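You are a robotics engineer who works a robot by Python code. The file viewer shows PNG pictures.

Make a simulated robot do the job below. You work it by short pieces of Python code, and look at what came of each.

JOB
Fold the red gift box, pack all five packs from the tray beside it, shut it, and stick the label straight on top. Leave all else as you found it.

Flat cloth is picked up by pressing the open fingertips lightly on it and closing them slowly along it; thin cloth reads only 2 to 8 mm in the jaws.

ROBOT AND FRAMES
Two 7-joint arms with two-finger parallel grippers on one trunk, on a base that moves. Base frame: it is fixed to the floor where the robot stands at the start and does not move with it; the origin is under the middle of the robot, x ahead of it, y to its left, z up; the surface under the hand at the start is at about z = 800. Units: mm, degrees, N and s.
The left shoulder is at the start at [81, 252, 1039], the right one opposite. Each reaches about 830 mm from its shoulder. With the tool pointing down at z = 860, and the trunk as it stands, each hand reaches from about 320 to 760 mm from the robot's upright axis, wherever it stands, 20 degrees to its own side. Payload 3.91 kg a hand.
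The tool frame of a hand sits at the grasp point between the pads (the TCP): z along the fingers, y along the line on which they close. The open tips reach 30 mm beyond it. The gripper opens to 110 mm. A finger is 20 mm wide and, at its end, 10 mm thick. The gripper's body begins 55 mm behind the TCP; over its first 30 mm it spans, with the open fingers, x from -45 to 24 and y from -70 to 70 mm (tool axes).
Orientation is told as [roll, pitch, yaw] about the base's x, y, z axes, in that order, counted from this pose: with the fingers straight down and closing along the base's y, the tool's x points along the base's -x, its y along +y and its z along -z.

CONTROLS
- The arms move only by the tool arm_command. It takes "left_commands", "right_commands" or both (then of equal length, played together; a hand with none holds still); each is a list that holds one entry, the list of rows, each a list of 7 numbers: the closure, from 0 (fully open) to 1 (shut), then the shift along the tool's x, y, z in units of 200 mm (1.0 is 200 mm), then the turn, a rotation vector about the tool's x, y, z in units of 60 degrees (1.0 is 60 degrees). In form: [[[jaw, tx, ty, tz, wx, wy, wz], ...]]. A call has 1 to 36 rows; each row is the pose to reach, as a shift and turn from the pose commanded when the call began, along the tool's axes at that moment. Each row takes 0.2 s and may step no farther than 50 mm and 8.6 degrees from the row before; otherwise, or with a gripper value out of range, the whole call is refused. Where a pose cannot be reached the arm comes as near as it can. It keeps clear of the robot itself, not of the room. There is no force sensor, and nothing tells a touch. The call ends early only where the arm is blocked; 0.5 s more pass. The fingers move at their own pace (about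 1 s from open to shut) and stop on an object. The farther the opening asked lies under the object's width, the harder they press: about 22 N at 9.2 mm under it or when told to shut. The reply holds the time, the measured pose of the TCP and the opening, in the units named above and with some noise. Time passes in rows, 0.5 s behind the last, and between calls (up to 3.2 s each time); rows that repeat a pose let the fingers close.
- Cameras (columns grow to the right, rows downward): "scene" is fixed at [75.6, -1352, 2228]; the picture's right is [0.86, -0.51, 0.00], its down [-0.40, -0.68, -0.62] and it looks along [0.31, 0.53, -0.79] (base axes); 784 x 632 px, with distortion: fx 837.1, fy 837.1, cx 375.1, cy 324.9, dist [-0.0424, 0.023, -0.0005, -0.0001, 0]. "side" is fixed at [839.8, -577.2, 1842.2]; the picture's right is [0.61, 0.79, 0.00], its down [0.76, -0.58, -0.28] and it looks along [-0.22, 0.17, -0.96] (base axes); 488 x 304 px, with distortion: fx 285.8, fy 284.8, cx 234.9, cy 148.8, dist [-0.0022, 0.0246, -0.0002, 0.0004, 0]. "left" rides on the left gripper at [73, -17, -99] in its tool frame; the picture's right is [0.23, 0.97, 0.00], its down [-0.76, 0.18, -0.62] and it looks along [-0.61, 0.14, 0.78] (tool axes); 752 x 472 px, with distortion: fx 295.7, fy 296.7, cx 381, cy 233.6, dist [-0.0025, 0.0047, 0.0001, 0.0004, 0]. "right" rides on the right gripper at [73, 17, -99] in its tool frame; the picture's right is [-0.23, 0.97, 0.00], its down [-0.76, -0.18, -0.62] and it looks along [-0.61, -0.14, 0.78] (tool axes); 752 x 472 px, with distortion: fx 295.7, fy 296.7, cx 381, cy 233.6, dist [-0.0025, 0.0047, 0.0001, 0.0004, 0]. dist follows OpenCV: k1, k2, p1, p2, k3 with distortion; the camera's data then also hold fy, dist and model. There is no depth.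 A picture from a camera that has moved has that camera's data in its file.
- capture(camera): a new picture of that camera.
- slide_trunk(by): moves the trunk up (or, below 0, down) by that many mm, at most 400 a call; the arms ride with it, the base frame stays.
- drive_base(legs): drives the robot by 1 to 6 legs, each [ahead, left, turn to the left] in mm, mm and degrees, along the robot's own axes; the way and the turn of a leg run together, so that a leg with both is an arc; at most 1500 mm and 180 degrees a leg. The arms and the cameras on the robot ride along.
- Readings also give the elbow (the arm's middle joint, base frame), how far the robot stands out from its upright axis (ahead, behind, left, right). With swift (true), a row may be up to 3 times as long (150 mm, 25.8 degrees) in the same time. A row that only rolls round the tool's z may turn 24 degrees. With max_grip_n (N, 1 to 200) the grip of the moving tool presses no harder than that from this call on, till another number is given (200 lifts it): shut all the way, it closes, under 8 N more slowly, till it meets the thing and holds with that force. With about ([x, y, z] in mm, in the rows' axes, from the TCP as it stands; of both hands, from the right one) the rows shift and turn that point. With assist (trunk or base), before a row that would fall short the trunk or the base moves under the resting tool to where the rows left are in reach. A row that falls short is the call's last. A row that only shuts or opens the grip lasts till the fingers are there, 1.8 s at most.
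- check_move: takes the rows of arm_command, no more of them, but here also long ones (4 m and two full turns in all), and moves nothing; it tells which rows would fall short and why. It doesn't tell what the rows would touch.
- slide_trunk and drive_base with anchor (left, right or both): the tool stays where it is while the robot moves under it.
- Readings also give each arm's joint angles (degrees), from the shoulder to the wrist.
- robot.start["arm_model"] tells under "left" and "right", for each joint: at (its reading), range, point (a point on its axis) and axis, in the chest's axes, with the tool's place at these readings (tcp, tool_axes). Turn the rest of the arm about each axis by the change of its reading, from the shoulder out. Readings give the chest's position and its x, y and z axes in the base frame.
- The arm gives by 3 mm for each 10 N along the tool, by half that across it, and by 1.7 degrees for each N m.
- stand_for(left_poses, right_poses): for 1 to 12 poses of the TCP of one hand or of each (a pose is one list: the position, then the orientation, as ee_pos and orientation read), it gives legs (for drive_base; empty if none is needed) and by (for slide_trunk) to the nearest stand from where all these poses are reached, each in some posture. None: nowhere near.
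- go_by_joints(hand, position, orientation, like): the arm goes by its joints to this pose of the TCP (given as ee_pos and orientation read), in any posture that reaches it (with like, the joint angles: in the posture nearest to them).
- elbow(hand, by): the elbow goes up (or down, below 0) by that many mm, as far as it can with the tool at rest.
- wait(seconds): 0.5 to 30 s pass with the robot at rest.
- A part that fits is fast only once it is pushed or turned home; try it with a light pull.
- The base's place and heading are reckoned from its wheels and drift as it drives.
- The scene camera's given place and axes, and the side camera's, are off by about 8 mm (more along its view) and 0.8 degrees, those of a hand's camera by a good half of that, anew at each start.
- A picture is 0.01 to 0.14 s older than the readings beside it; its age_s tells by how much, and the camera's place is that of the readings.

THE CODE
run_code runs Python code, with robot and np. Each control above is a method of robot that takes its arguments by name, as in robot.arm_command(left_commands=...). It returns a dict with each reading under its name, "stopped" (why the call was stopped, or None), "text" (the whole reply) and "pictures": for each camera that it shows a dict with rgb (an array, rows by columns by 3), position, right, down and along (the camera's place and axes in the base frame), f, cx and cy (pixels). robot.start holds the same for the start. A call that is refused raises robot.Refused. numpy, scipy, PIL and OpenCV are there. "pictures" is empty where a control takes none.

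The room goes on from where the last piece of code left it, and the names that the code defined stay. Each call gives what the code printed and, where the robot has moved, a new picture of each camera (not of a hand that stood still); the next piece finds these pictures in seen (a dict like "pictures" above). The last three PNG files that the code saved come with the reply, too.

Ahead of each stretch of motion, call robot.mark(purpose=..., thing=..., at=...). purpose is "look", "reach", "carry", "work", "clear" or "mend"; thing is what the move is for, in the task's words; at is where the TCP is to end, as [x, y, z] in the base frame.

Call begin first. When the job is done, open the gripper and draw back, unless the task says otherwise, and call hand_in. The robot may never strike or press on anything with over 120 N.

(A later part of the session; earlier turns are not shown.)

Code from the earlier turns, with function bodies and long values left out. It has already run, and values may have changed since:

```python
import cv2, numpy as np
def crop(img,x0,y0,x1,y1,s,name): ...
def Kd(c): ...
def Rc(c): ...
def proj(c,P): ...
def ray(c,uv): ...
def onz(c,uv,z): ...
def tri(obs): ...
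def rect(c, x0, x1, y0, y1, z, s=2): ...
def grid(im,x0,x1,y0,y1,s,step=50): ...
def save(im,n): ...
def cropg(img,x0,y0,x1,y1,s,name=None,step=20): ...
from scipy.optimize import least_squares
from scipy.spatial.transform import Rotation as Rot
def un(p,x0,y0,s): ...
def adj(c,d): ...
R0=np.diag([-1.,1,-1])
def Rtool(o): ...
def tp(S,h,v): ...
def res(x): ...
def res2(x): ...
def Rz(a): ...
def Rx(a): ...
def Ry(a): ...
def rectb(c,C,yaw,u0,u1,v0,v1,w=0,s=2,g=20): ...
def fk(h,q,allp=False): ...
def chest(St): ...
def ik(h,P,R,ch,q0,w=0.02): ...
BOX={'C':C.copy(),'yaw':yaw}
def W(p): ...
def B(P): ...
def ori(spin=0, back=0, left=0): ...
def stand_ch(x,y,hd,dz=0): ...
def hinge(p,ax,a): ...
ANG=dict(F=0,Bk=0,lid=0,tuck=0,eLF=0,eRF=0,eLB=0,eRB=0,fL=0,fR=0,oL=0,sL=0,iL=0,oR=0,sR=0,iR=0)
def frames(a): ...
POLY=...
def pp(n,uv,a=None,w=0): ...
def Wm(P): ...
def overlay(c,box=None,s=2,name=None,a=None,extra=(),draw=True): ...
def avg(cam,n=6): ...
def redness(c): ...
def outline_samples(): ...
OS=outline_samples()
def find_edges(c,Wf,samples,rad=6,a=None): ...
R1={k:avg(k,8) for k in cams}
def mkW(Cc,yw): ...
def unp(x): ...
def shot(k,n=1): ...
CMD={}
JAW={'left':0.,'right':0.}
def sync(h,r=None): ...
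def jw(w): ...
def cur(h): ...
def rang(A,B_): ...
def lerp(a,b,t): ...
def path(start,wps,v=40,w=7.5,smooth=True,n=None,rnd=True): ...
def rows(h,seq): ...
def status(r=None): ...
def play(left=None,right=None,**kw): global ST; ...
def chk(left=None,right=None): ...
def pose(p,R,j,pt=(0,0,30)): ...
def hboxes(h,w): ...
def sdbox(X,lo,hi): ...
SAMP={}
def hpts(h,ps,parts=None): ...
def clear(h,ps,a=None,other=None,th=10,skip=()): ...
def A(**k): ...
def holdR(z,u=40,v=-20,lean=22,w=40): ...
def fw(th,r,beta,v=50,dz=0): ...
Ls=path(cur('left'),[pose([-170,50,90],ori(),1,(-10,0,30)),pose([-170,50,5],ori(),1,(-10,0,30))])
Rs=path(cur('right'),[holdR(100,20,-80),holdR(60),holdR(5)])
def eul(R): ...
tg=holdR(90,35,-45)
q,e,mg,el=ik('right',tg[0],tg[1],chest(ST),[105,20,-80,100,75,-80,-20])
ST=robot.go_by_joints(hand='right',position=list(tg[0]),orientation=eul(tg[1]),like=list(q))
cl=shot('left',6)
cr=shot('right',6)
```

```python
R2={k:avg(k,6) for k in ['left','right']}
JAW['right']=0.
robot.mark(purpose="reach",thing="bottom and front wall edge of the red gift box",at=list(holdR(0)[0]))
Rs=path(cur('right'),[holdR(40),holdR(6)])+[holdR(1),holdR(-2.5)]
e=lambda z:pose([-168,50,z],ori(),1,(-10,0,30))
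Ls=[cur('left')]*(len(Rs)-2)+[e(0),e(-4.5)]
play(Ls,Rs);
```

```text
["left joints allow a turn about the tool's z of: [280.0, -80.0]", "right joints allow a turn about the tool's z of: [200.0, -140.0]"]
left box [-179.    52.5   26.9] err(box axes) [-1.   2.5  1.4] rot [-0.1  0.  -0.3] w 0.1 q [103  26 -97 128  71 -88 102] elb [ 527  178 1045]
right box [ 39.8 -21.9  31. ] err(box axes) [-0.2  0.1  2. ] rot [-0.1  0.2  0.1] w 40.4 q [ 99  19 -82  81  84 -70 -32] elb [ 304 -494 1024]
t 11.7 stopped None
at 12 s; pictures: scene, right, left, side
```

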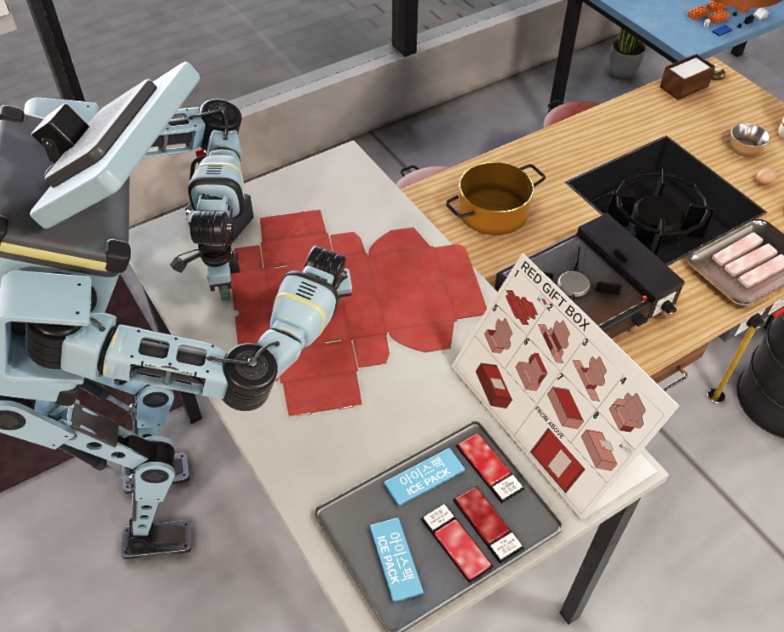

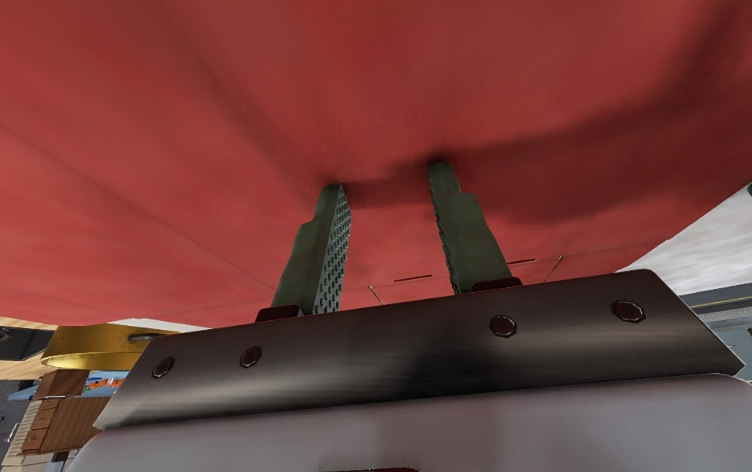

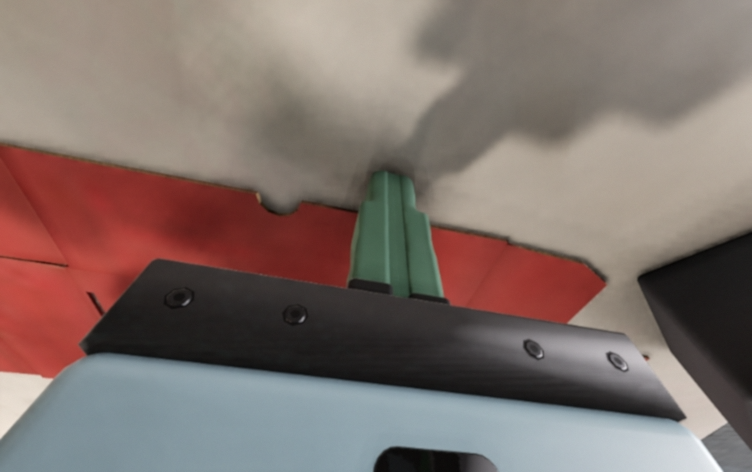

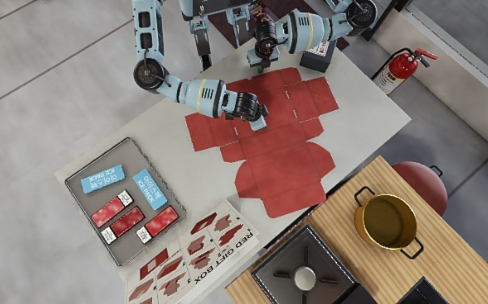

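```python
robot.mark(purpose="work",thing="front wall of the red gift box (fold up)",at=list(fw(50,78,0)[0]))
e=lambda u,z:pose([u,50,z],ori(),1,(-10,0,30))
play([e(-165,-4.5),e(-161,-4.5),e(-158.5,-4.5)],[holdR(-4.5),holdR(-5.5),holdR(-5.5)]);
cl=shot('left',4);overlay(cl,(0,100,640,340),3,'a.png')
```

```text
["left joints allow a turn about the tool's z of: [280.0, -80.0]", "right joints allow a turn about the tool's z of: [230.0, -140.0]"]
left box [-171.3   51.3   26.3] err(box axes) [-2.8  1.3  0.8] rot [-0.2  0.2 -0.4] w 0.1 q [103  26 -96 126  72 -87 101] elb [ 532  178 1043]
right box [ 40.3 -22.2  30.9] err(box axes) [ 0.3 -0.3  4.9] rot [ 0.2 -0.2 -0.1] w 40.1 q [ 99  19 -82  81  84 -70 -32] elb [ 301 -490 1025]
t 12.6 stopped None
at 13 s; pictures: scene, left, side, a.png
```

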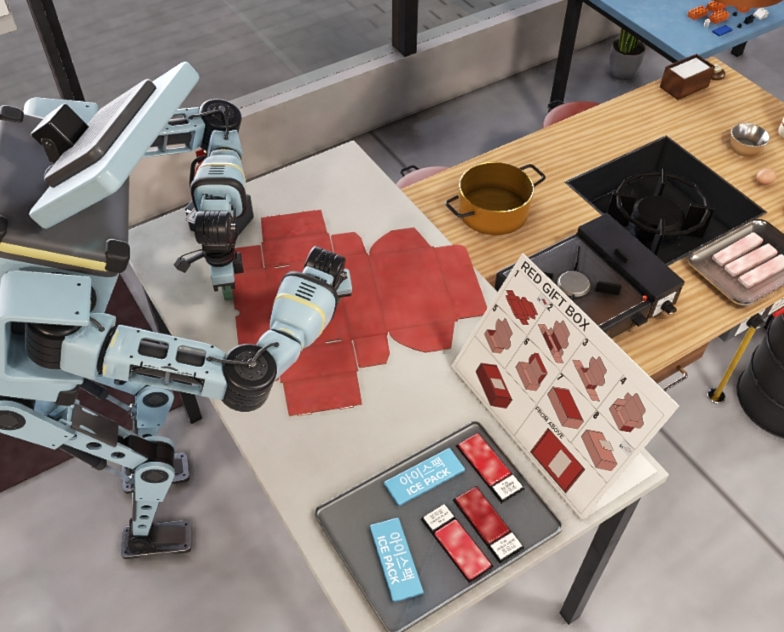

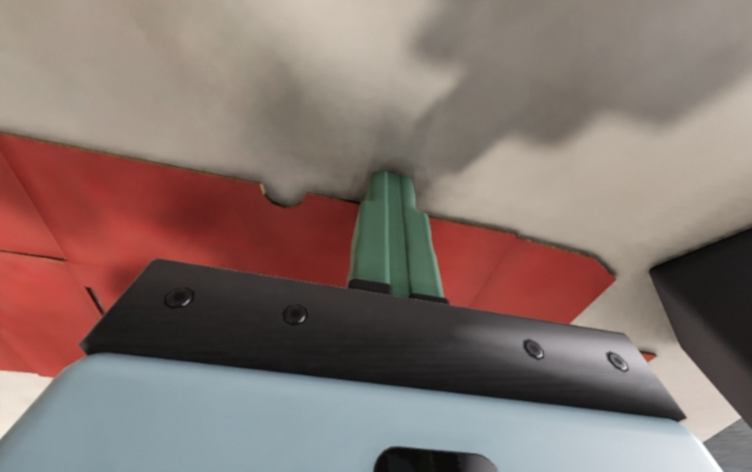

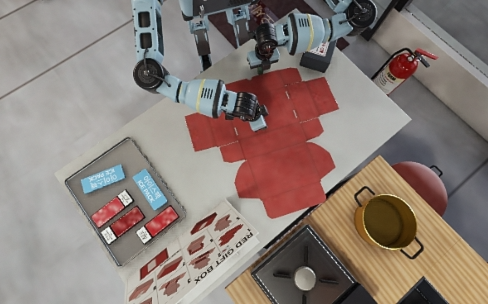

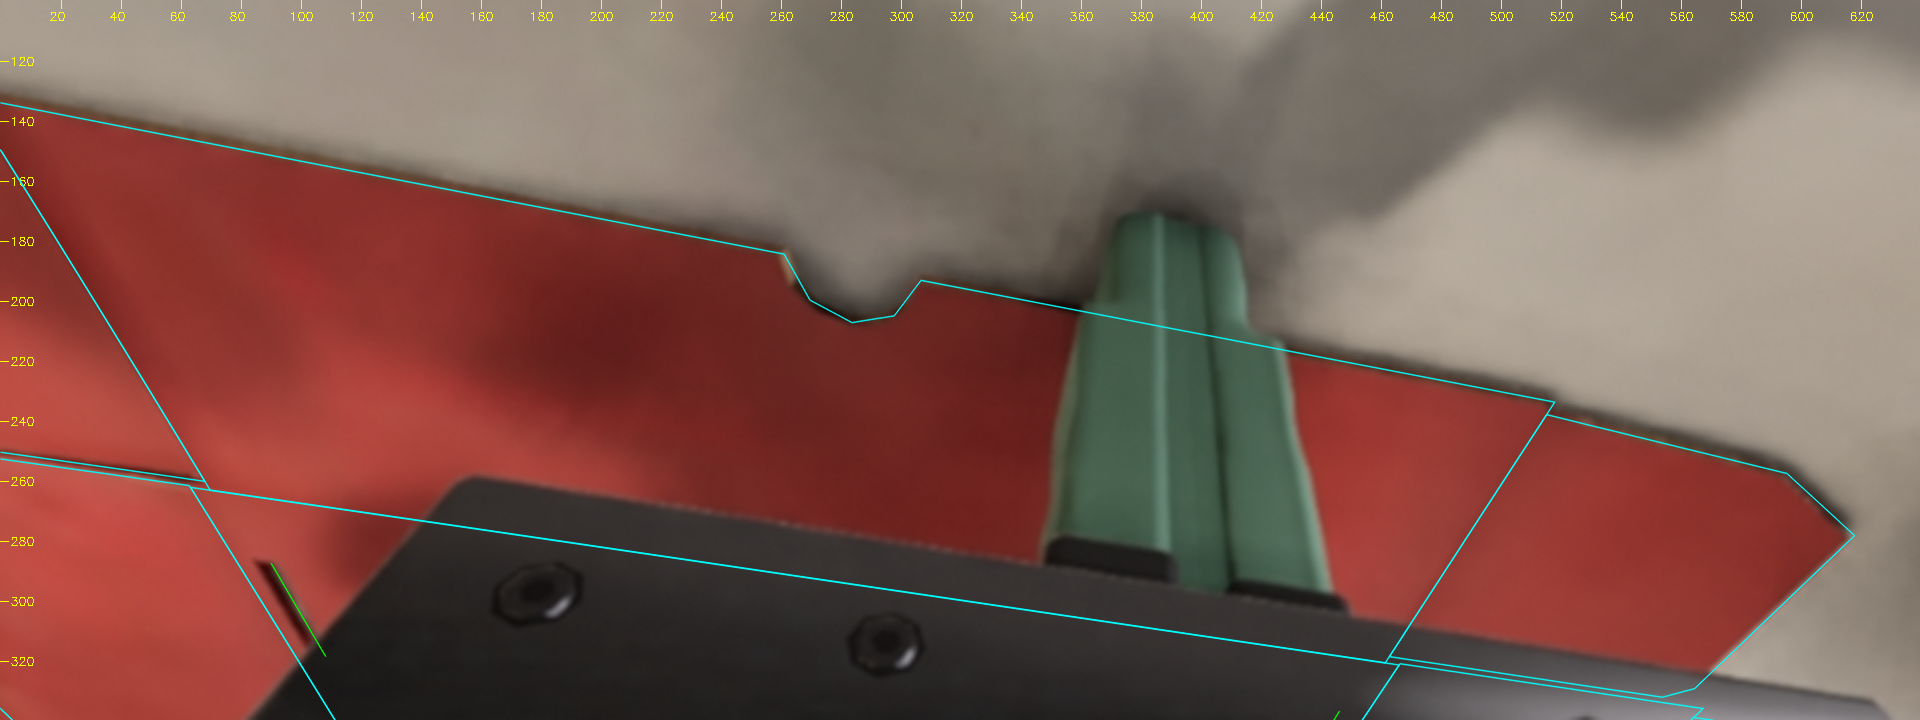

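```python
Ls=[fw(th,77.2,b,dz=-2.5) for th,b in [(4,0),(11,0),(20,2),(30,6),(40,11),(48,15)]]
play(Ls);
cl=shot('left',2);overlay(cl,(0,0,752,340),2,'a.png',A(F=48));cr=shot('right',2);overlay(cr,(300,0,752,340),3,'b.png',A(F=48))
```

```text
["left joints allow a turn about the tool's z of: [300.0, -70.0]"]
left box [-152.1   50.7   79.7] err(box axes) [-1.5  0.7  0.5] rot [-0.3  0.1 -0.3] w 0.1 q [110  25 -95 133  65 -93 108] elb [ 536  166 1078]
right box [ 39.3 -22.8  31.6] err(box axes) [-0.7 -0.8  5.6] rot [ 0.2 -0.2 -0.1] w 40.1 q [ 99  19 -82  81  83 -70 -32] elb [ 302 -491 1024]
t 14.8 stopped None
at 15 s; pictures: scene, left, side, a.png, b.png
```

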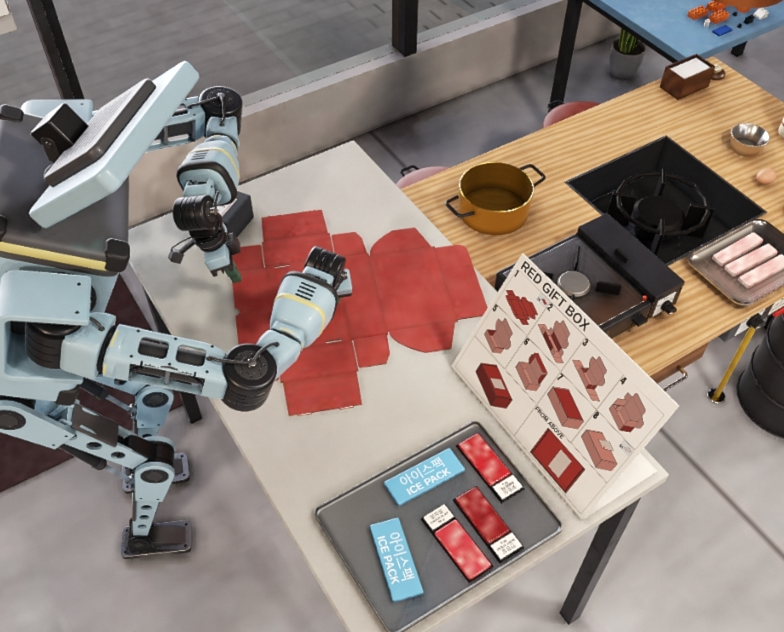

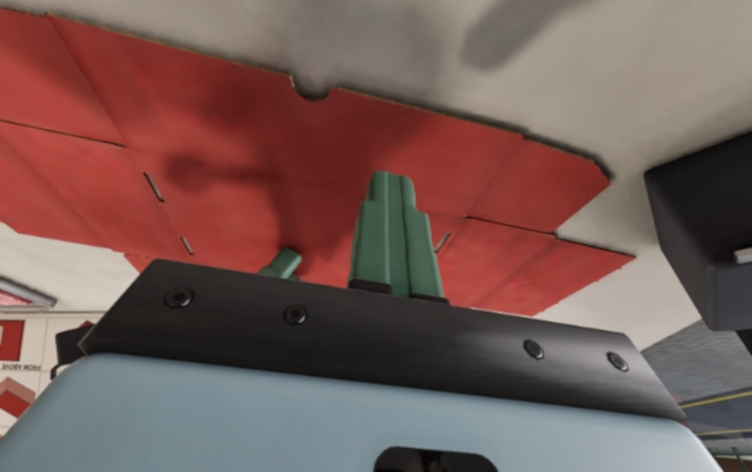

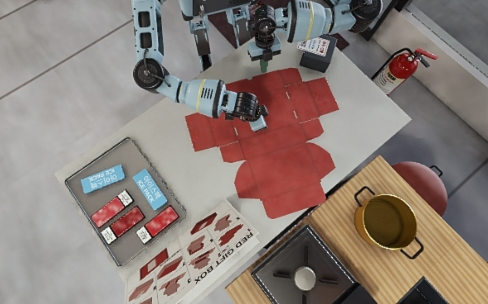

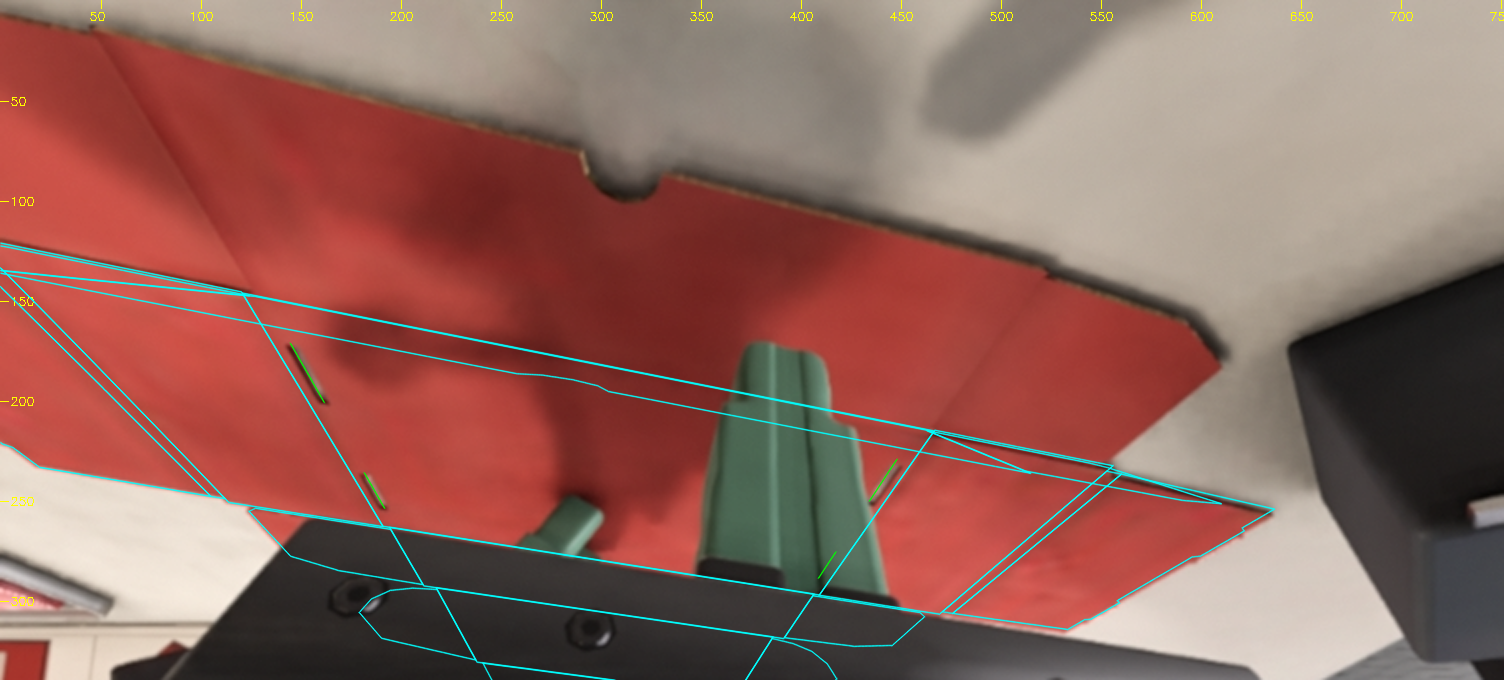

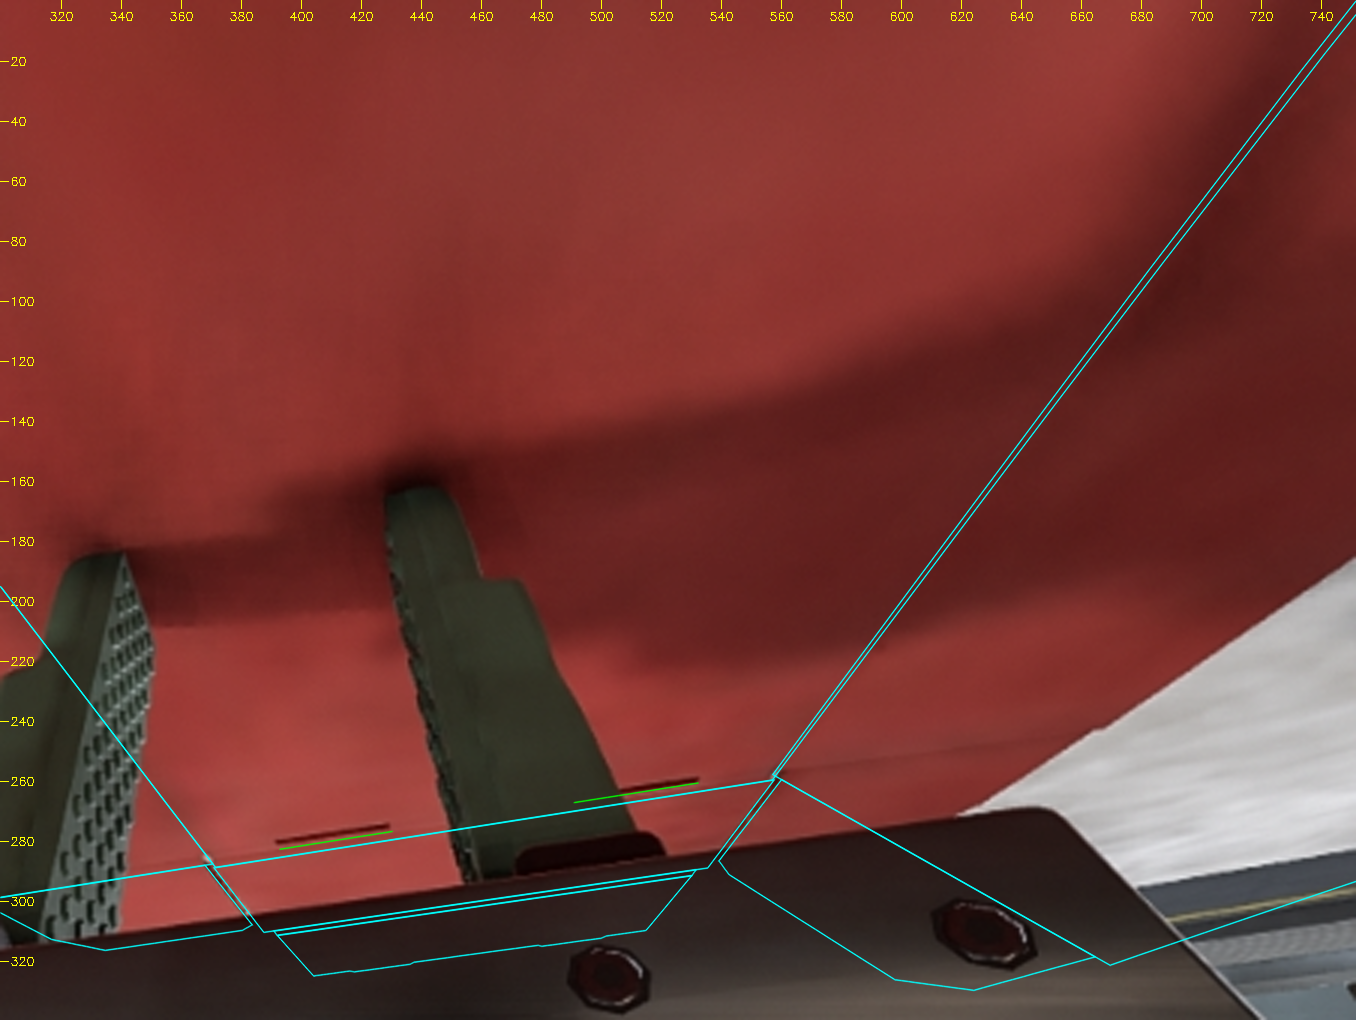

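```python
cl=shot('left',6);cs=shot('scene',6)
for F_ in [0,2,4,6]:
    print(F_,proj(cl,Wm(pp('F',[(-162,-11),(-162,11),(-162,125),(-162,-125)],A(F=F_)))).round(1).tolist(),proj(cl,Wm(pp('eLF',[(-144,201.5)],A(F=F_)))).round(1))
overlay(cl,(200,40,640,240),4,'a.png',A(F=0))
a=cropg(R1['scene']['rgb'],215,230,300,390,7);b=cropg(cs['rgb'],215,230,300,390,7)
save(np.hstack([a,b]),'b.png')
```

```text
0 [[287.2, 71.5], [328.4, 81.6], [520.7, 128.7], [44.2, 10.4]] [[609.3 177.1]]
2 [[285.8, 74.2], [327.5, 84.3], [521.6, 131.7], [39.8, 12.6]] [[610.5 179.4]]
4 [[284.4, 77.1], [326.5, 87.3], [522.5, 134.8], [35.5, 15.2]] [[611.6 181.8]]
6 [[283.0, 80.3], [325.5, 90.5], [523.3, 138.1], [31.2, 18.0]] [[612.6 184.4]]
at 15 s; pictures: a.png, b.png
```

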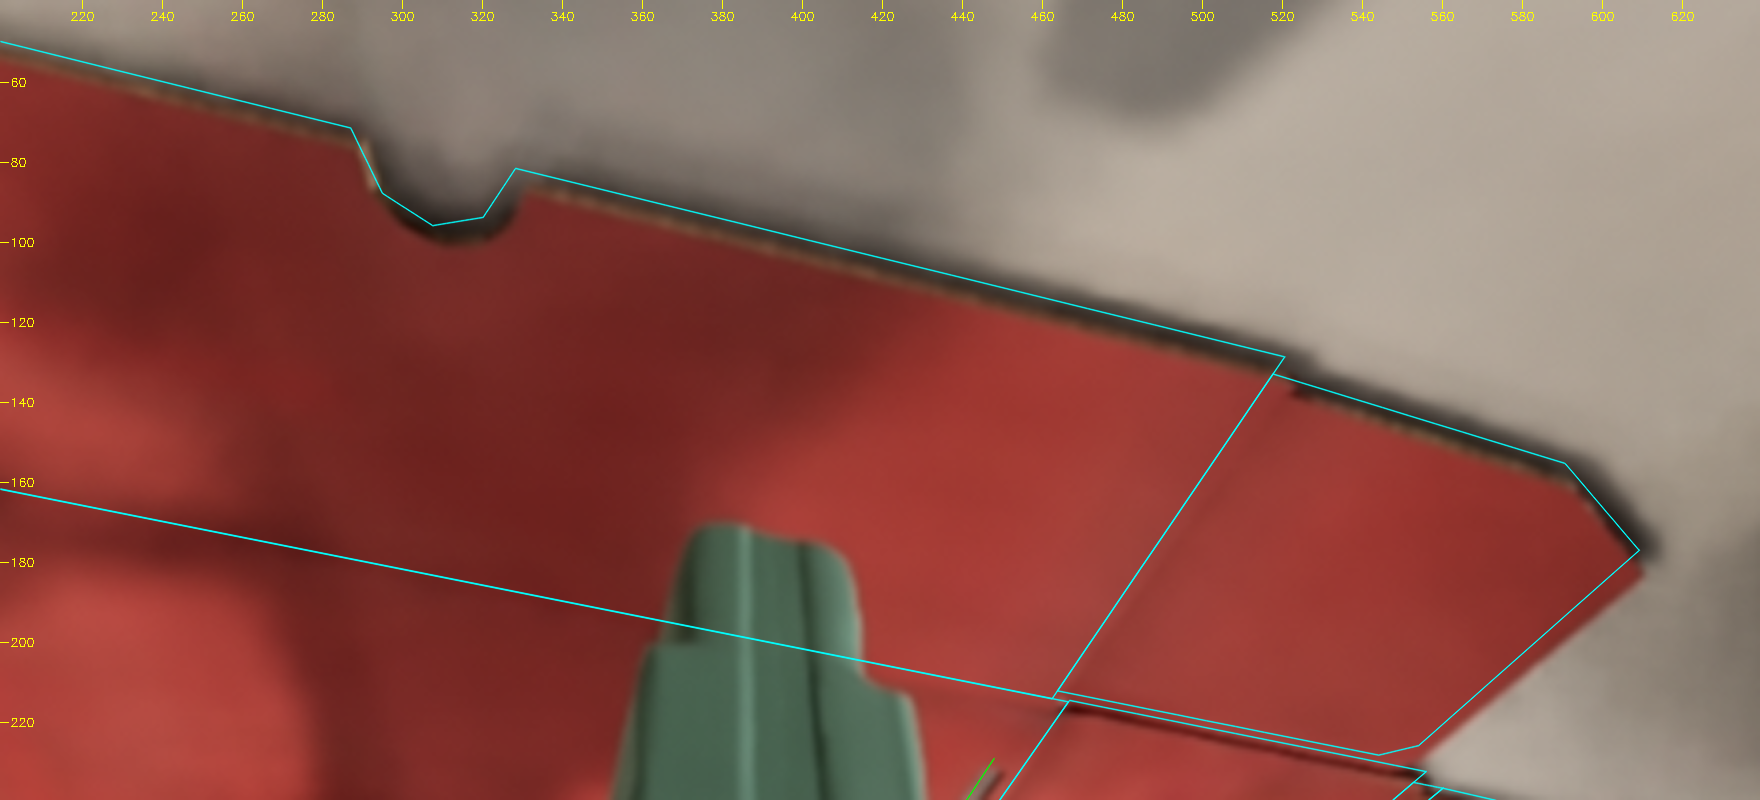

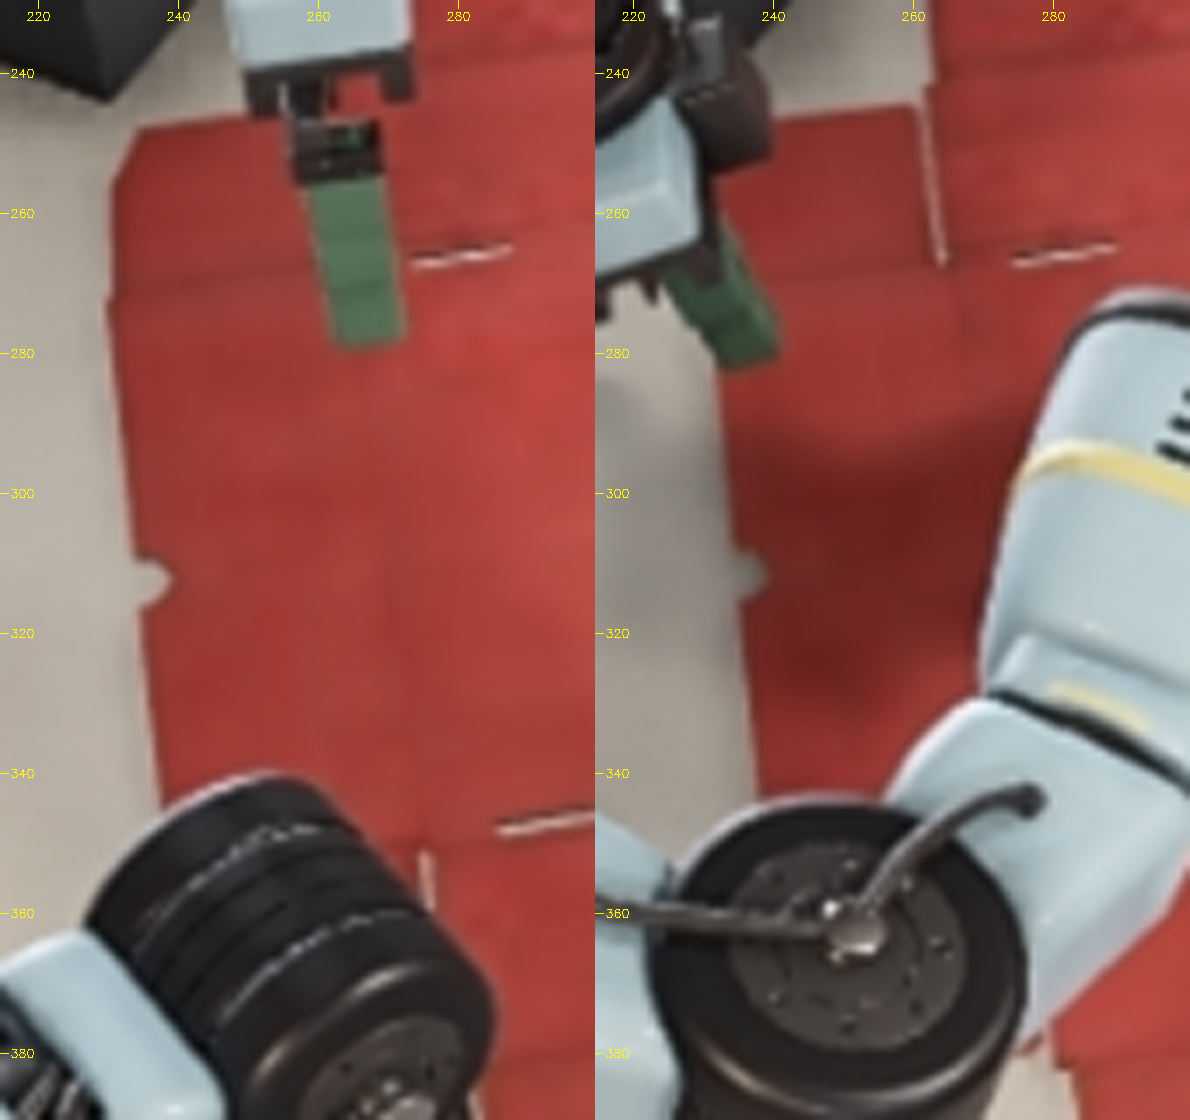

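```python
robot.mark(purpose="mend",thing="front wall of the red gift box (edge slipped, fold up again)",at=list(fw(60,60,35)[0]))
e=lambda u,z,b=0:pose([u,50,z],ori(0,b),1,(-10,0,30))
Ls=path(cur('left'),[e(-168,30,6),e(-169,0)],v=30)+[e(-166,-5.5),e(-161,-5.5),e(-157,-5.5)]
Ls+=[fw(th,r,b,dz=-3) for th,r,b in [(5,75,7),(11,74,15),(18,72,23),(26,69,30),(36,65,34),(48,62,35),(60,60,35)]]
play(Ls);
cl=shot('left',2);overlay(cl,(0,0,752,340),2,'a.png',A(F=60))
```

```text
["left joints allow a turn about the tool's z of: [200.0, -80.0]"]
left box [-138.2   50.1   67.6] err(box axes) [-1.3  0.1  1.8] rot [ 0.1  0.1 -0. ] w 0.1 q [ 110   21 -106  138   40 -100  118] elb [ 537  146 1075]
right box [ 39.7 -22.8  31.6] err(box axes) [-0.3 -0.8  5.6] rot [ 0.2 -0.2  0. ] w 39.9 q [ 99  19 -82  81  83 -70 -32] elb [ 302 -491 1025]
t 18.0 stopped None
at 18 s; pictures: scene, left, side, a.png
```

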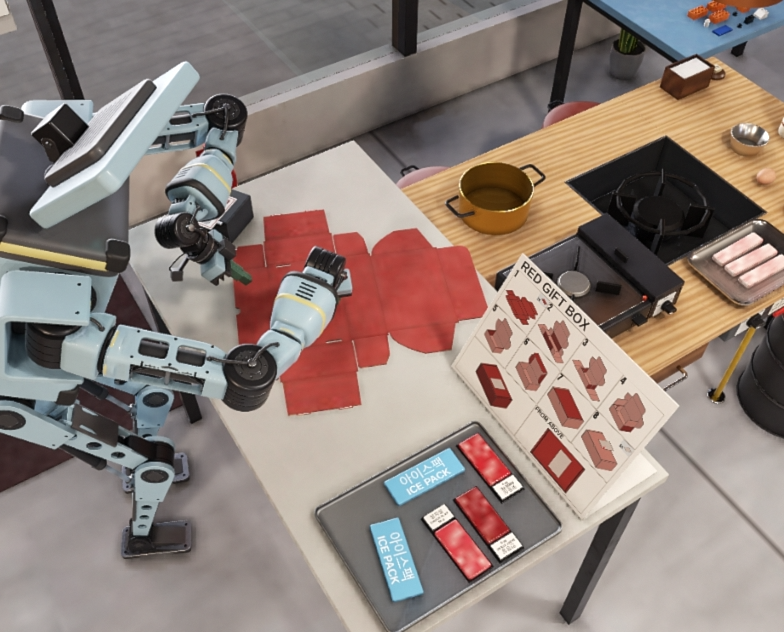

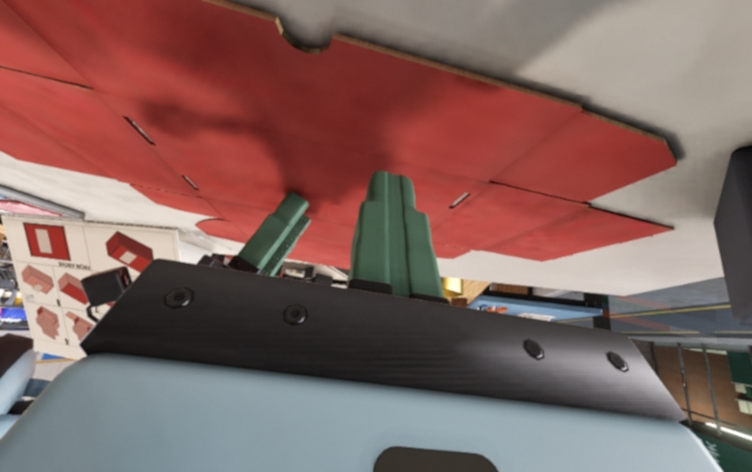

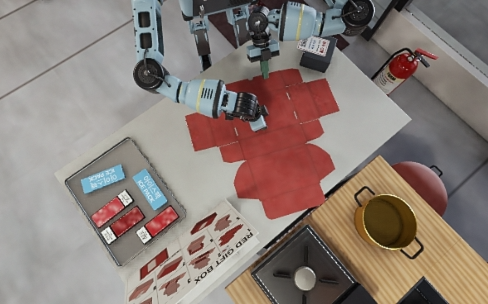

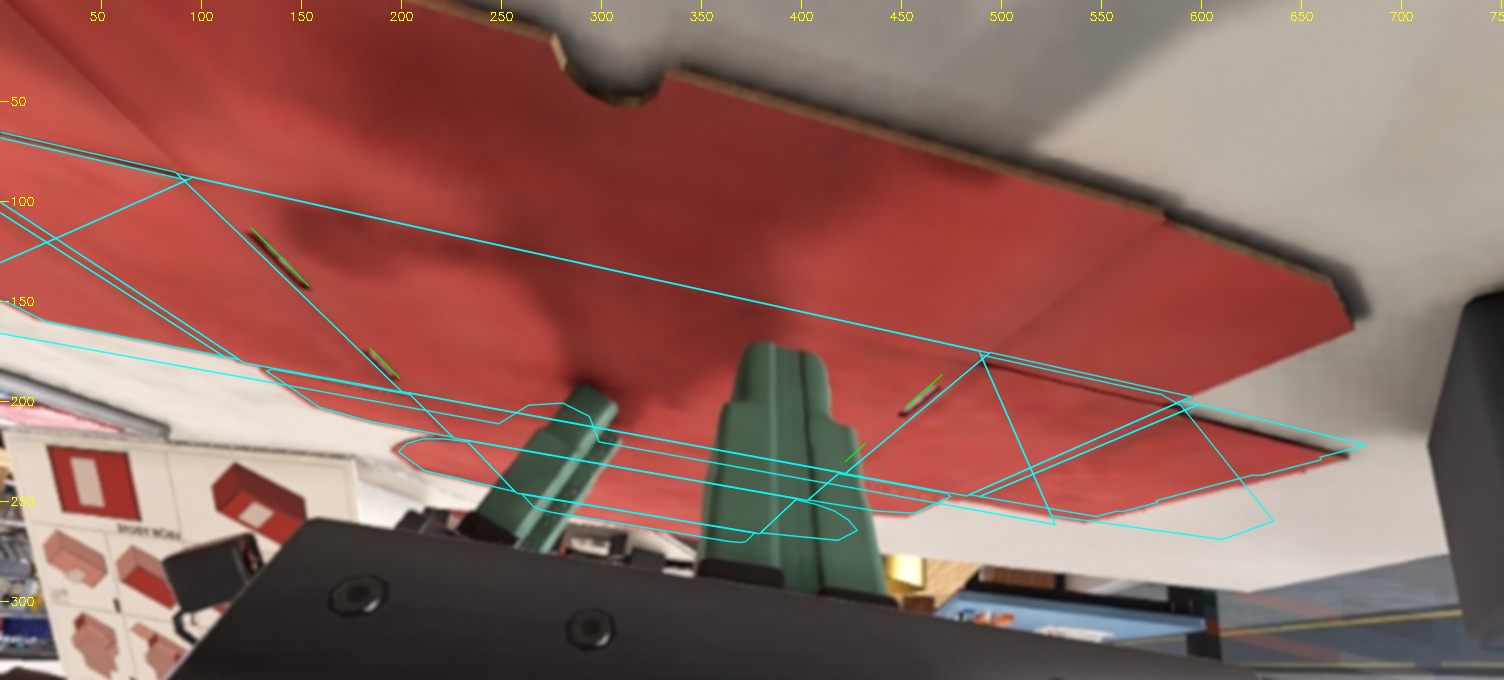

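```python
def fitbox(cs,free=(),samples=None,rads=(7,4,3),pose_free=True,verbose=True):
    samples=samples or OS
    x=np.r_[BOX['C'][:2],BOX['yaw'],[ANG[k] for k in free]];x0=x.copy()
    for rad in rads:
        a=A(**dict(zip(free,x[3:])));Wf=mkW(np.r_[x[:2],BOX['C'][2]],x[2])
        E=[find_edges(c,Wf,samples,rad,a) for c in cs]
        def rr(x):
            a=A(**dict(zip(free,x[3:])));Wf=mkW(np.r_[x[:2],BOX['C'][2]],x[2]);T=frames(a);r=[]
            for c,e in zip(cs,E):
                if not e: continue
                P=np.array([(T[n]@[*p,0,1])[:3] for n,p,_,_ in e]);q=proj(c,Wf(P))
                r+=list(((q-np.array([t[2] for t in e]))*np.array([t[3] for t in e])).sum(1)/(.5 if c['f']>800 or c['f']<290 else 1.2))
            r+=list((x-x0)/(np.r_[[20,20,10] if pose_free else [.01,.01,.01],[20]*len(free)]))
            return np.array(r)
        sol=least_squares(rr,x,loss='soft_l1');x=sol.x
    if verbose: print([len(e) for e in E],round(sol.cost,1),'shift',((np.r_[x[:2]-x0[:2],0])@Rz(BOX['yaw'])).round(1),'yaw',x[2].round(2),dict(zip(free,x[3:].round(1))))
    return x
def setbox(x,free=()):
    BOX['C']=np.r_[x[:2],BOX['C'][2]];BOX['yaw']=x[2];ANG.update(dict(zip(free,x[3:])))
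cs=shot('scene',4);cd=shot('side',4);cl=shot('left',4)
ANG['F']=3
x=fitbox([cs,cd],['F']);setbox(x,['F'])
overlay(cl,(200,0,752,280),3,'a.png');cropg(cl['rgb'],250,0,450,80,8,'b.png')
```

```text
[68, 57] 13.0 shift [3.8 0.5 0. ] yaw -20.1 {'F': np.float64(2.5)}
at 18 s; pictures: a.png, b.png
```

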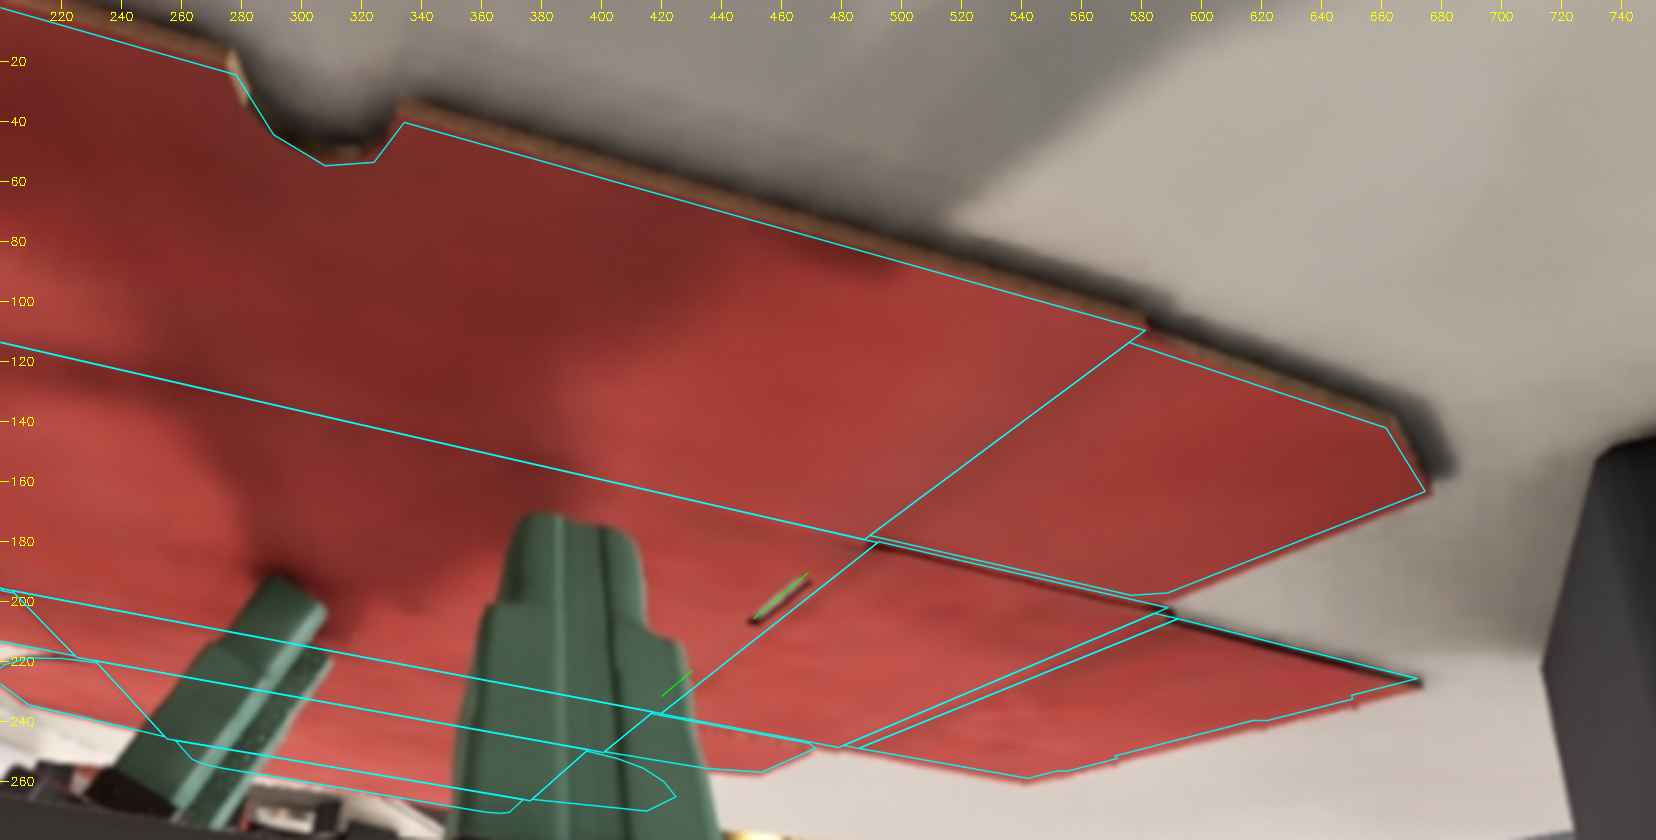

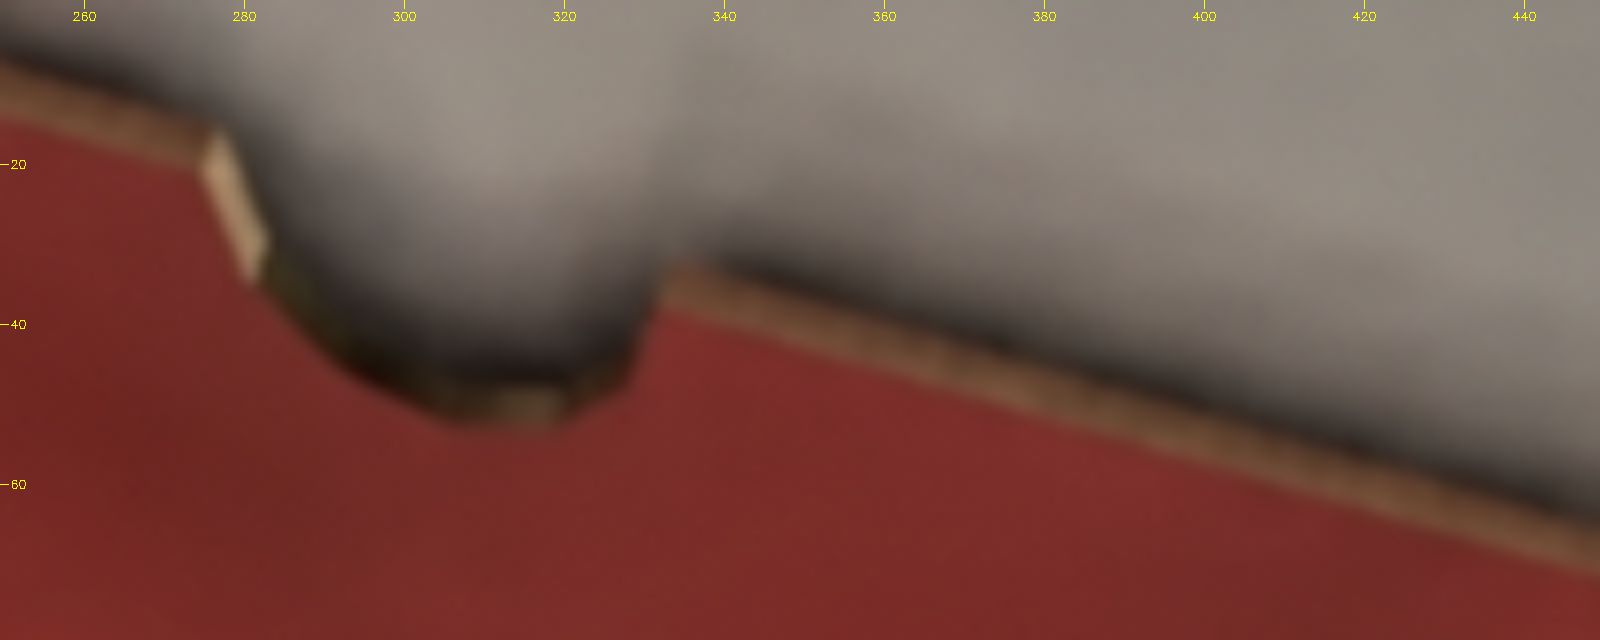

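```python
def shift(ps,d): return (ps[0]+Rz(BOX['yaw'])@np.array(d,float),ps[1],ps[2])
def fp(u,z,b,w=86,v=45,j=None): return pose([u,v,z],ori(-90,b,0),jw(w) if j is None else j,(0,-w/2,30))
print(clear('left',fp(-162,-3,6),None,cur('right')))
Ls=path(cur('left'),[fp(-168,40,10,j=jw(96)),fp(-162,6,6,j=jw(96))],v=30,w=8.2)+[fp(-162,-2,6,j=jw(96)),fp(-162,-3.5,6,j=jw(96))]
print([clear('left',p,None,cur('right'),3) for p in Ls[::2]])
Rs=[cur('right')]*(len(Ls)-2)+[shift(cur('right'),[0,0,-2]),shift(cur('right'),[0,0,-3.5])]
chk(Ls)
play(Ls,Rs);
cl=shot('left',4);overlay(cl,(150,60,650,320),3,'a.png')
```

```text
{'tip+:base': 7.0, 'tip+:F': 8.6, 'tip-:F': 0.7, 'zmin': -4.0}
[{'zmin': 35.5}, {'zmin': 35.0}, {'zmin': 34.0}, {'zmin': 33.1}, {'zmin': 31.9}, {'zmin': 30.6}, {'zmin': 14.3}, {'zmin': -3.6}]
16 rows: every row is in reach
["left joints allow a turn about the tool's z of: [180.0, -180.0]", "right joints allow a turn about the tool's z of: [230.0, -140.0]"]
left box [-124.5   47.2   31.2] err(box axes) [-2.1  2.2  0.4] rot [-0.1  0.1 -0.1] w 96.0 q [ 124   21 -115  121   77  -68   11] elb [ 540  146 1149]
right box [ 36.3 -22.6  31.5] err(box axes) [-0.3 -0.8  9. ] rot [ 0.2 -0.2  0.1] w 39.9 q [ 99  19 -82  81  83 -70 -32] elb [ 303 -491 1024]
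t 21.5 stopped None
at 22 s; pictures: scene, left, side, a.png
```

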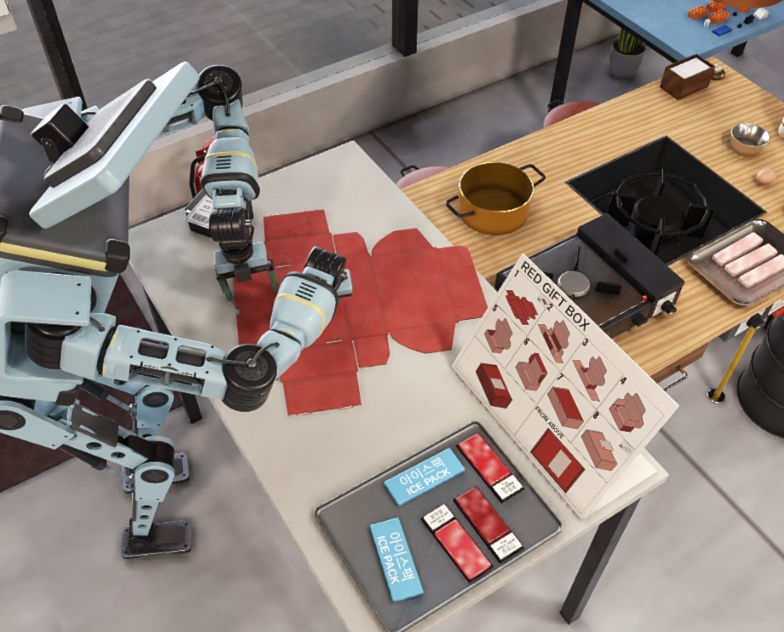

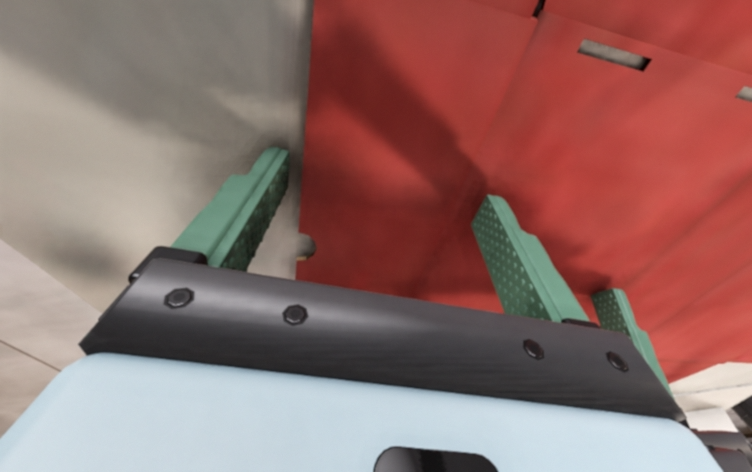

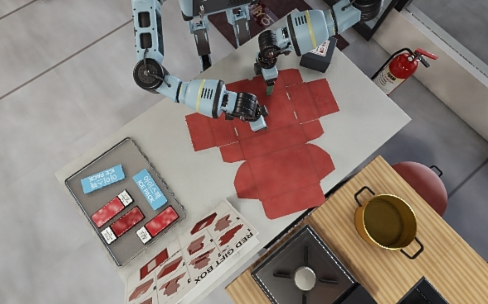

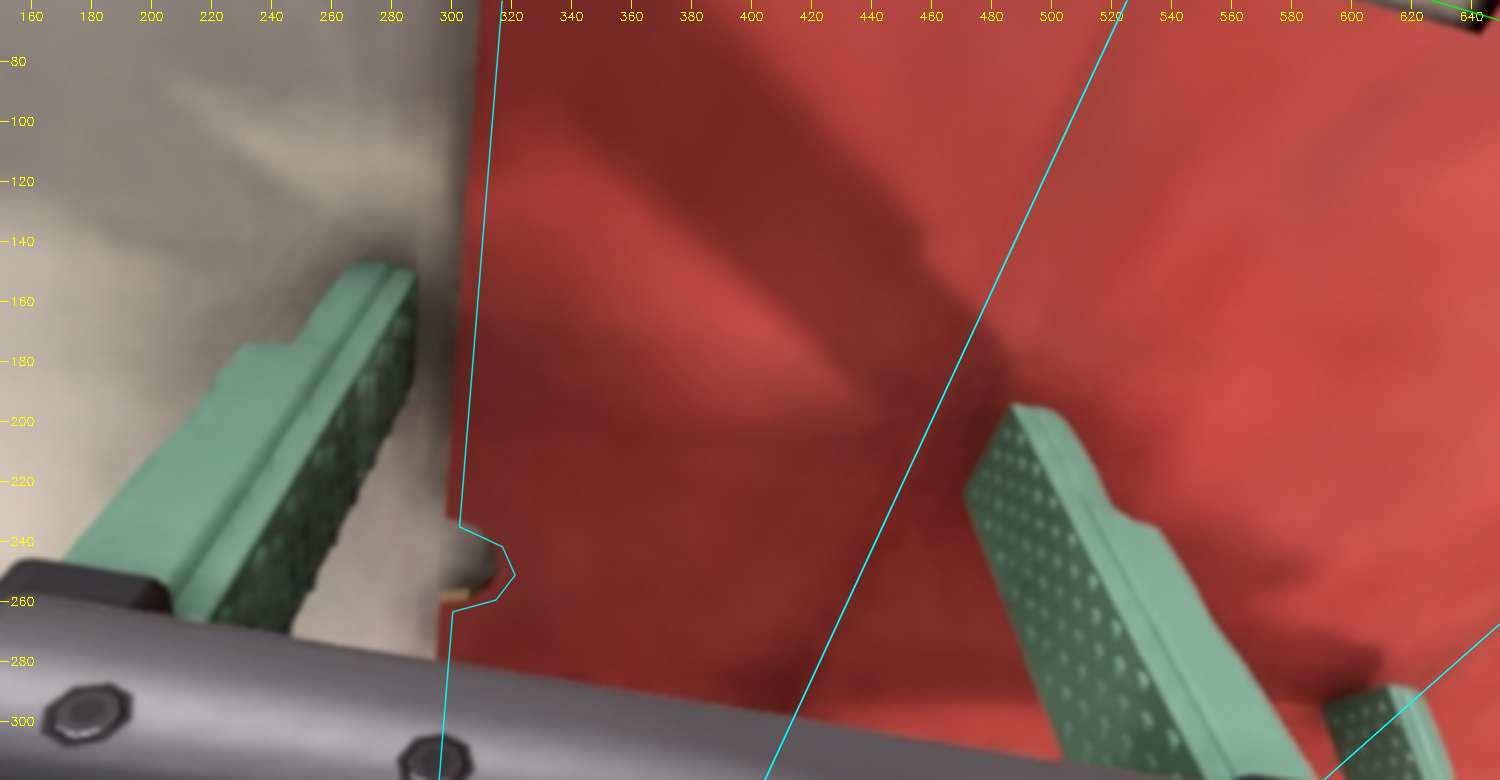

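```python
play([fp(-162,-3.5,6,j=1)],max_grip_n=7);
cl=shot('left',4);cropg(cl['rgb'],200,100,400,280,6,'a.png')
```

```text
["left joints allow a turn about the tool's z of: [180.0, -180.0]"]
left box [-128.6   48.3   30.9] err(box axes) [-6.3  3.3  0.1] rot [-0.1  0.8 -0.3] w 55.2 q [ 124   22 -115  121   77  -68   11] elb [ 539  148 1147]
right box [ 37.7 -21.4  29.9] err(box axes) [1.2 0.4 7.4] rot [ 0.2 -0.3 -0.1] w 39.3 q [ 99  19 -82  81  83 -70 -32] elb [ 303 -491 1024]
t 27.6 stopped None
at 29 s; pictures: scene, left, side, a.png
```

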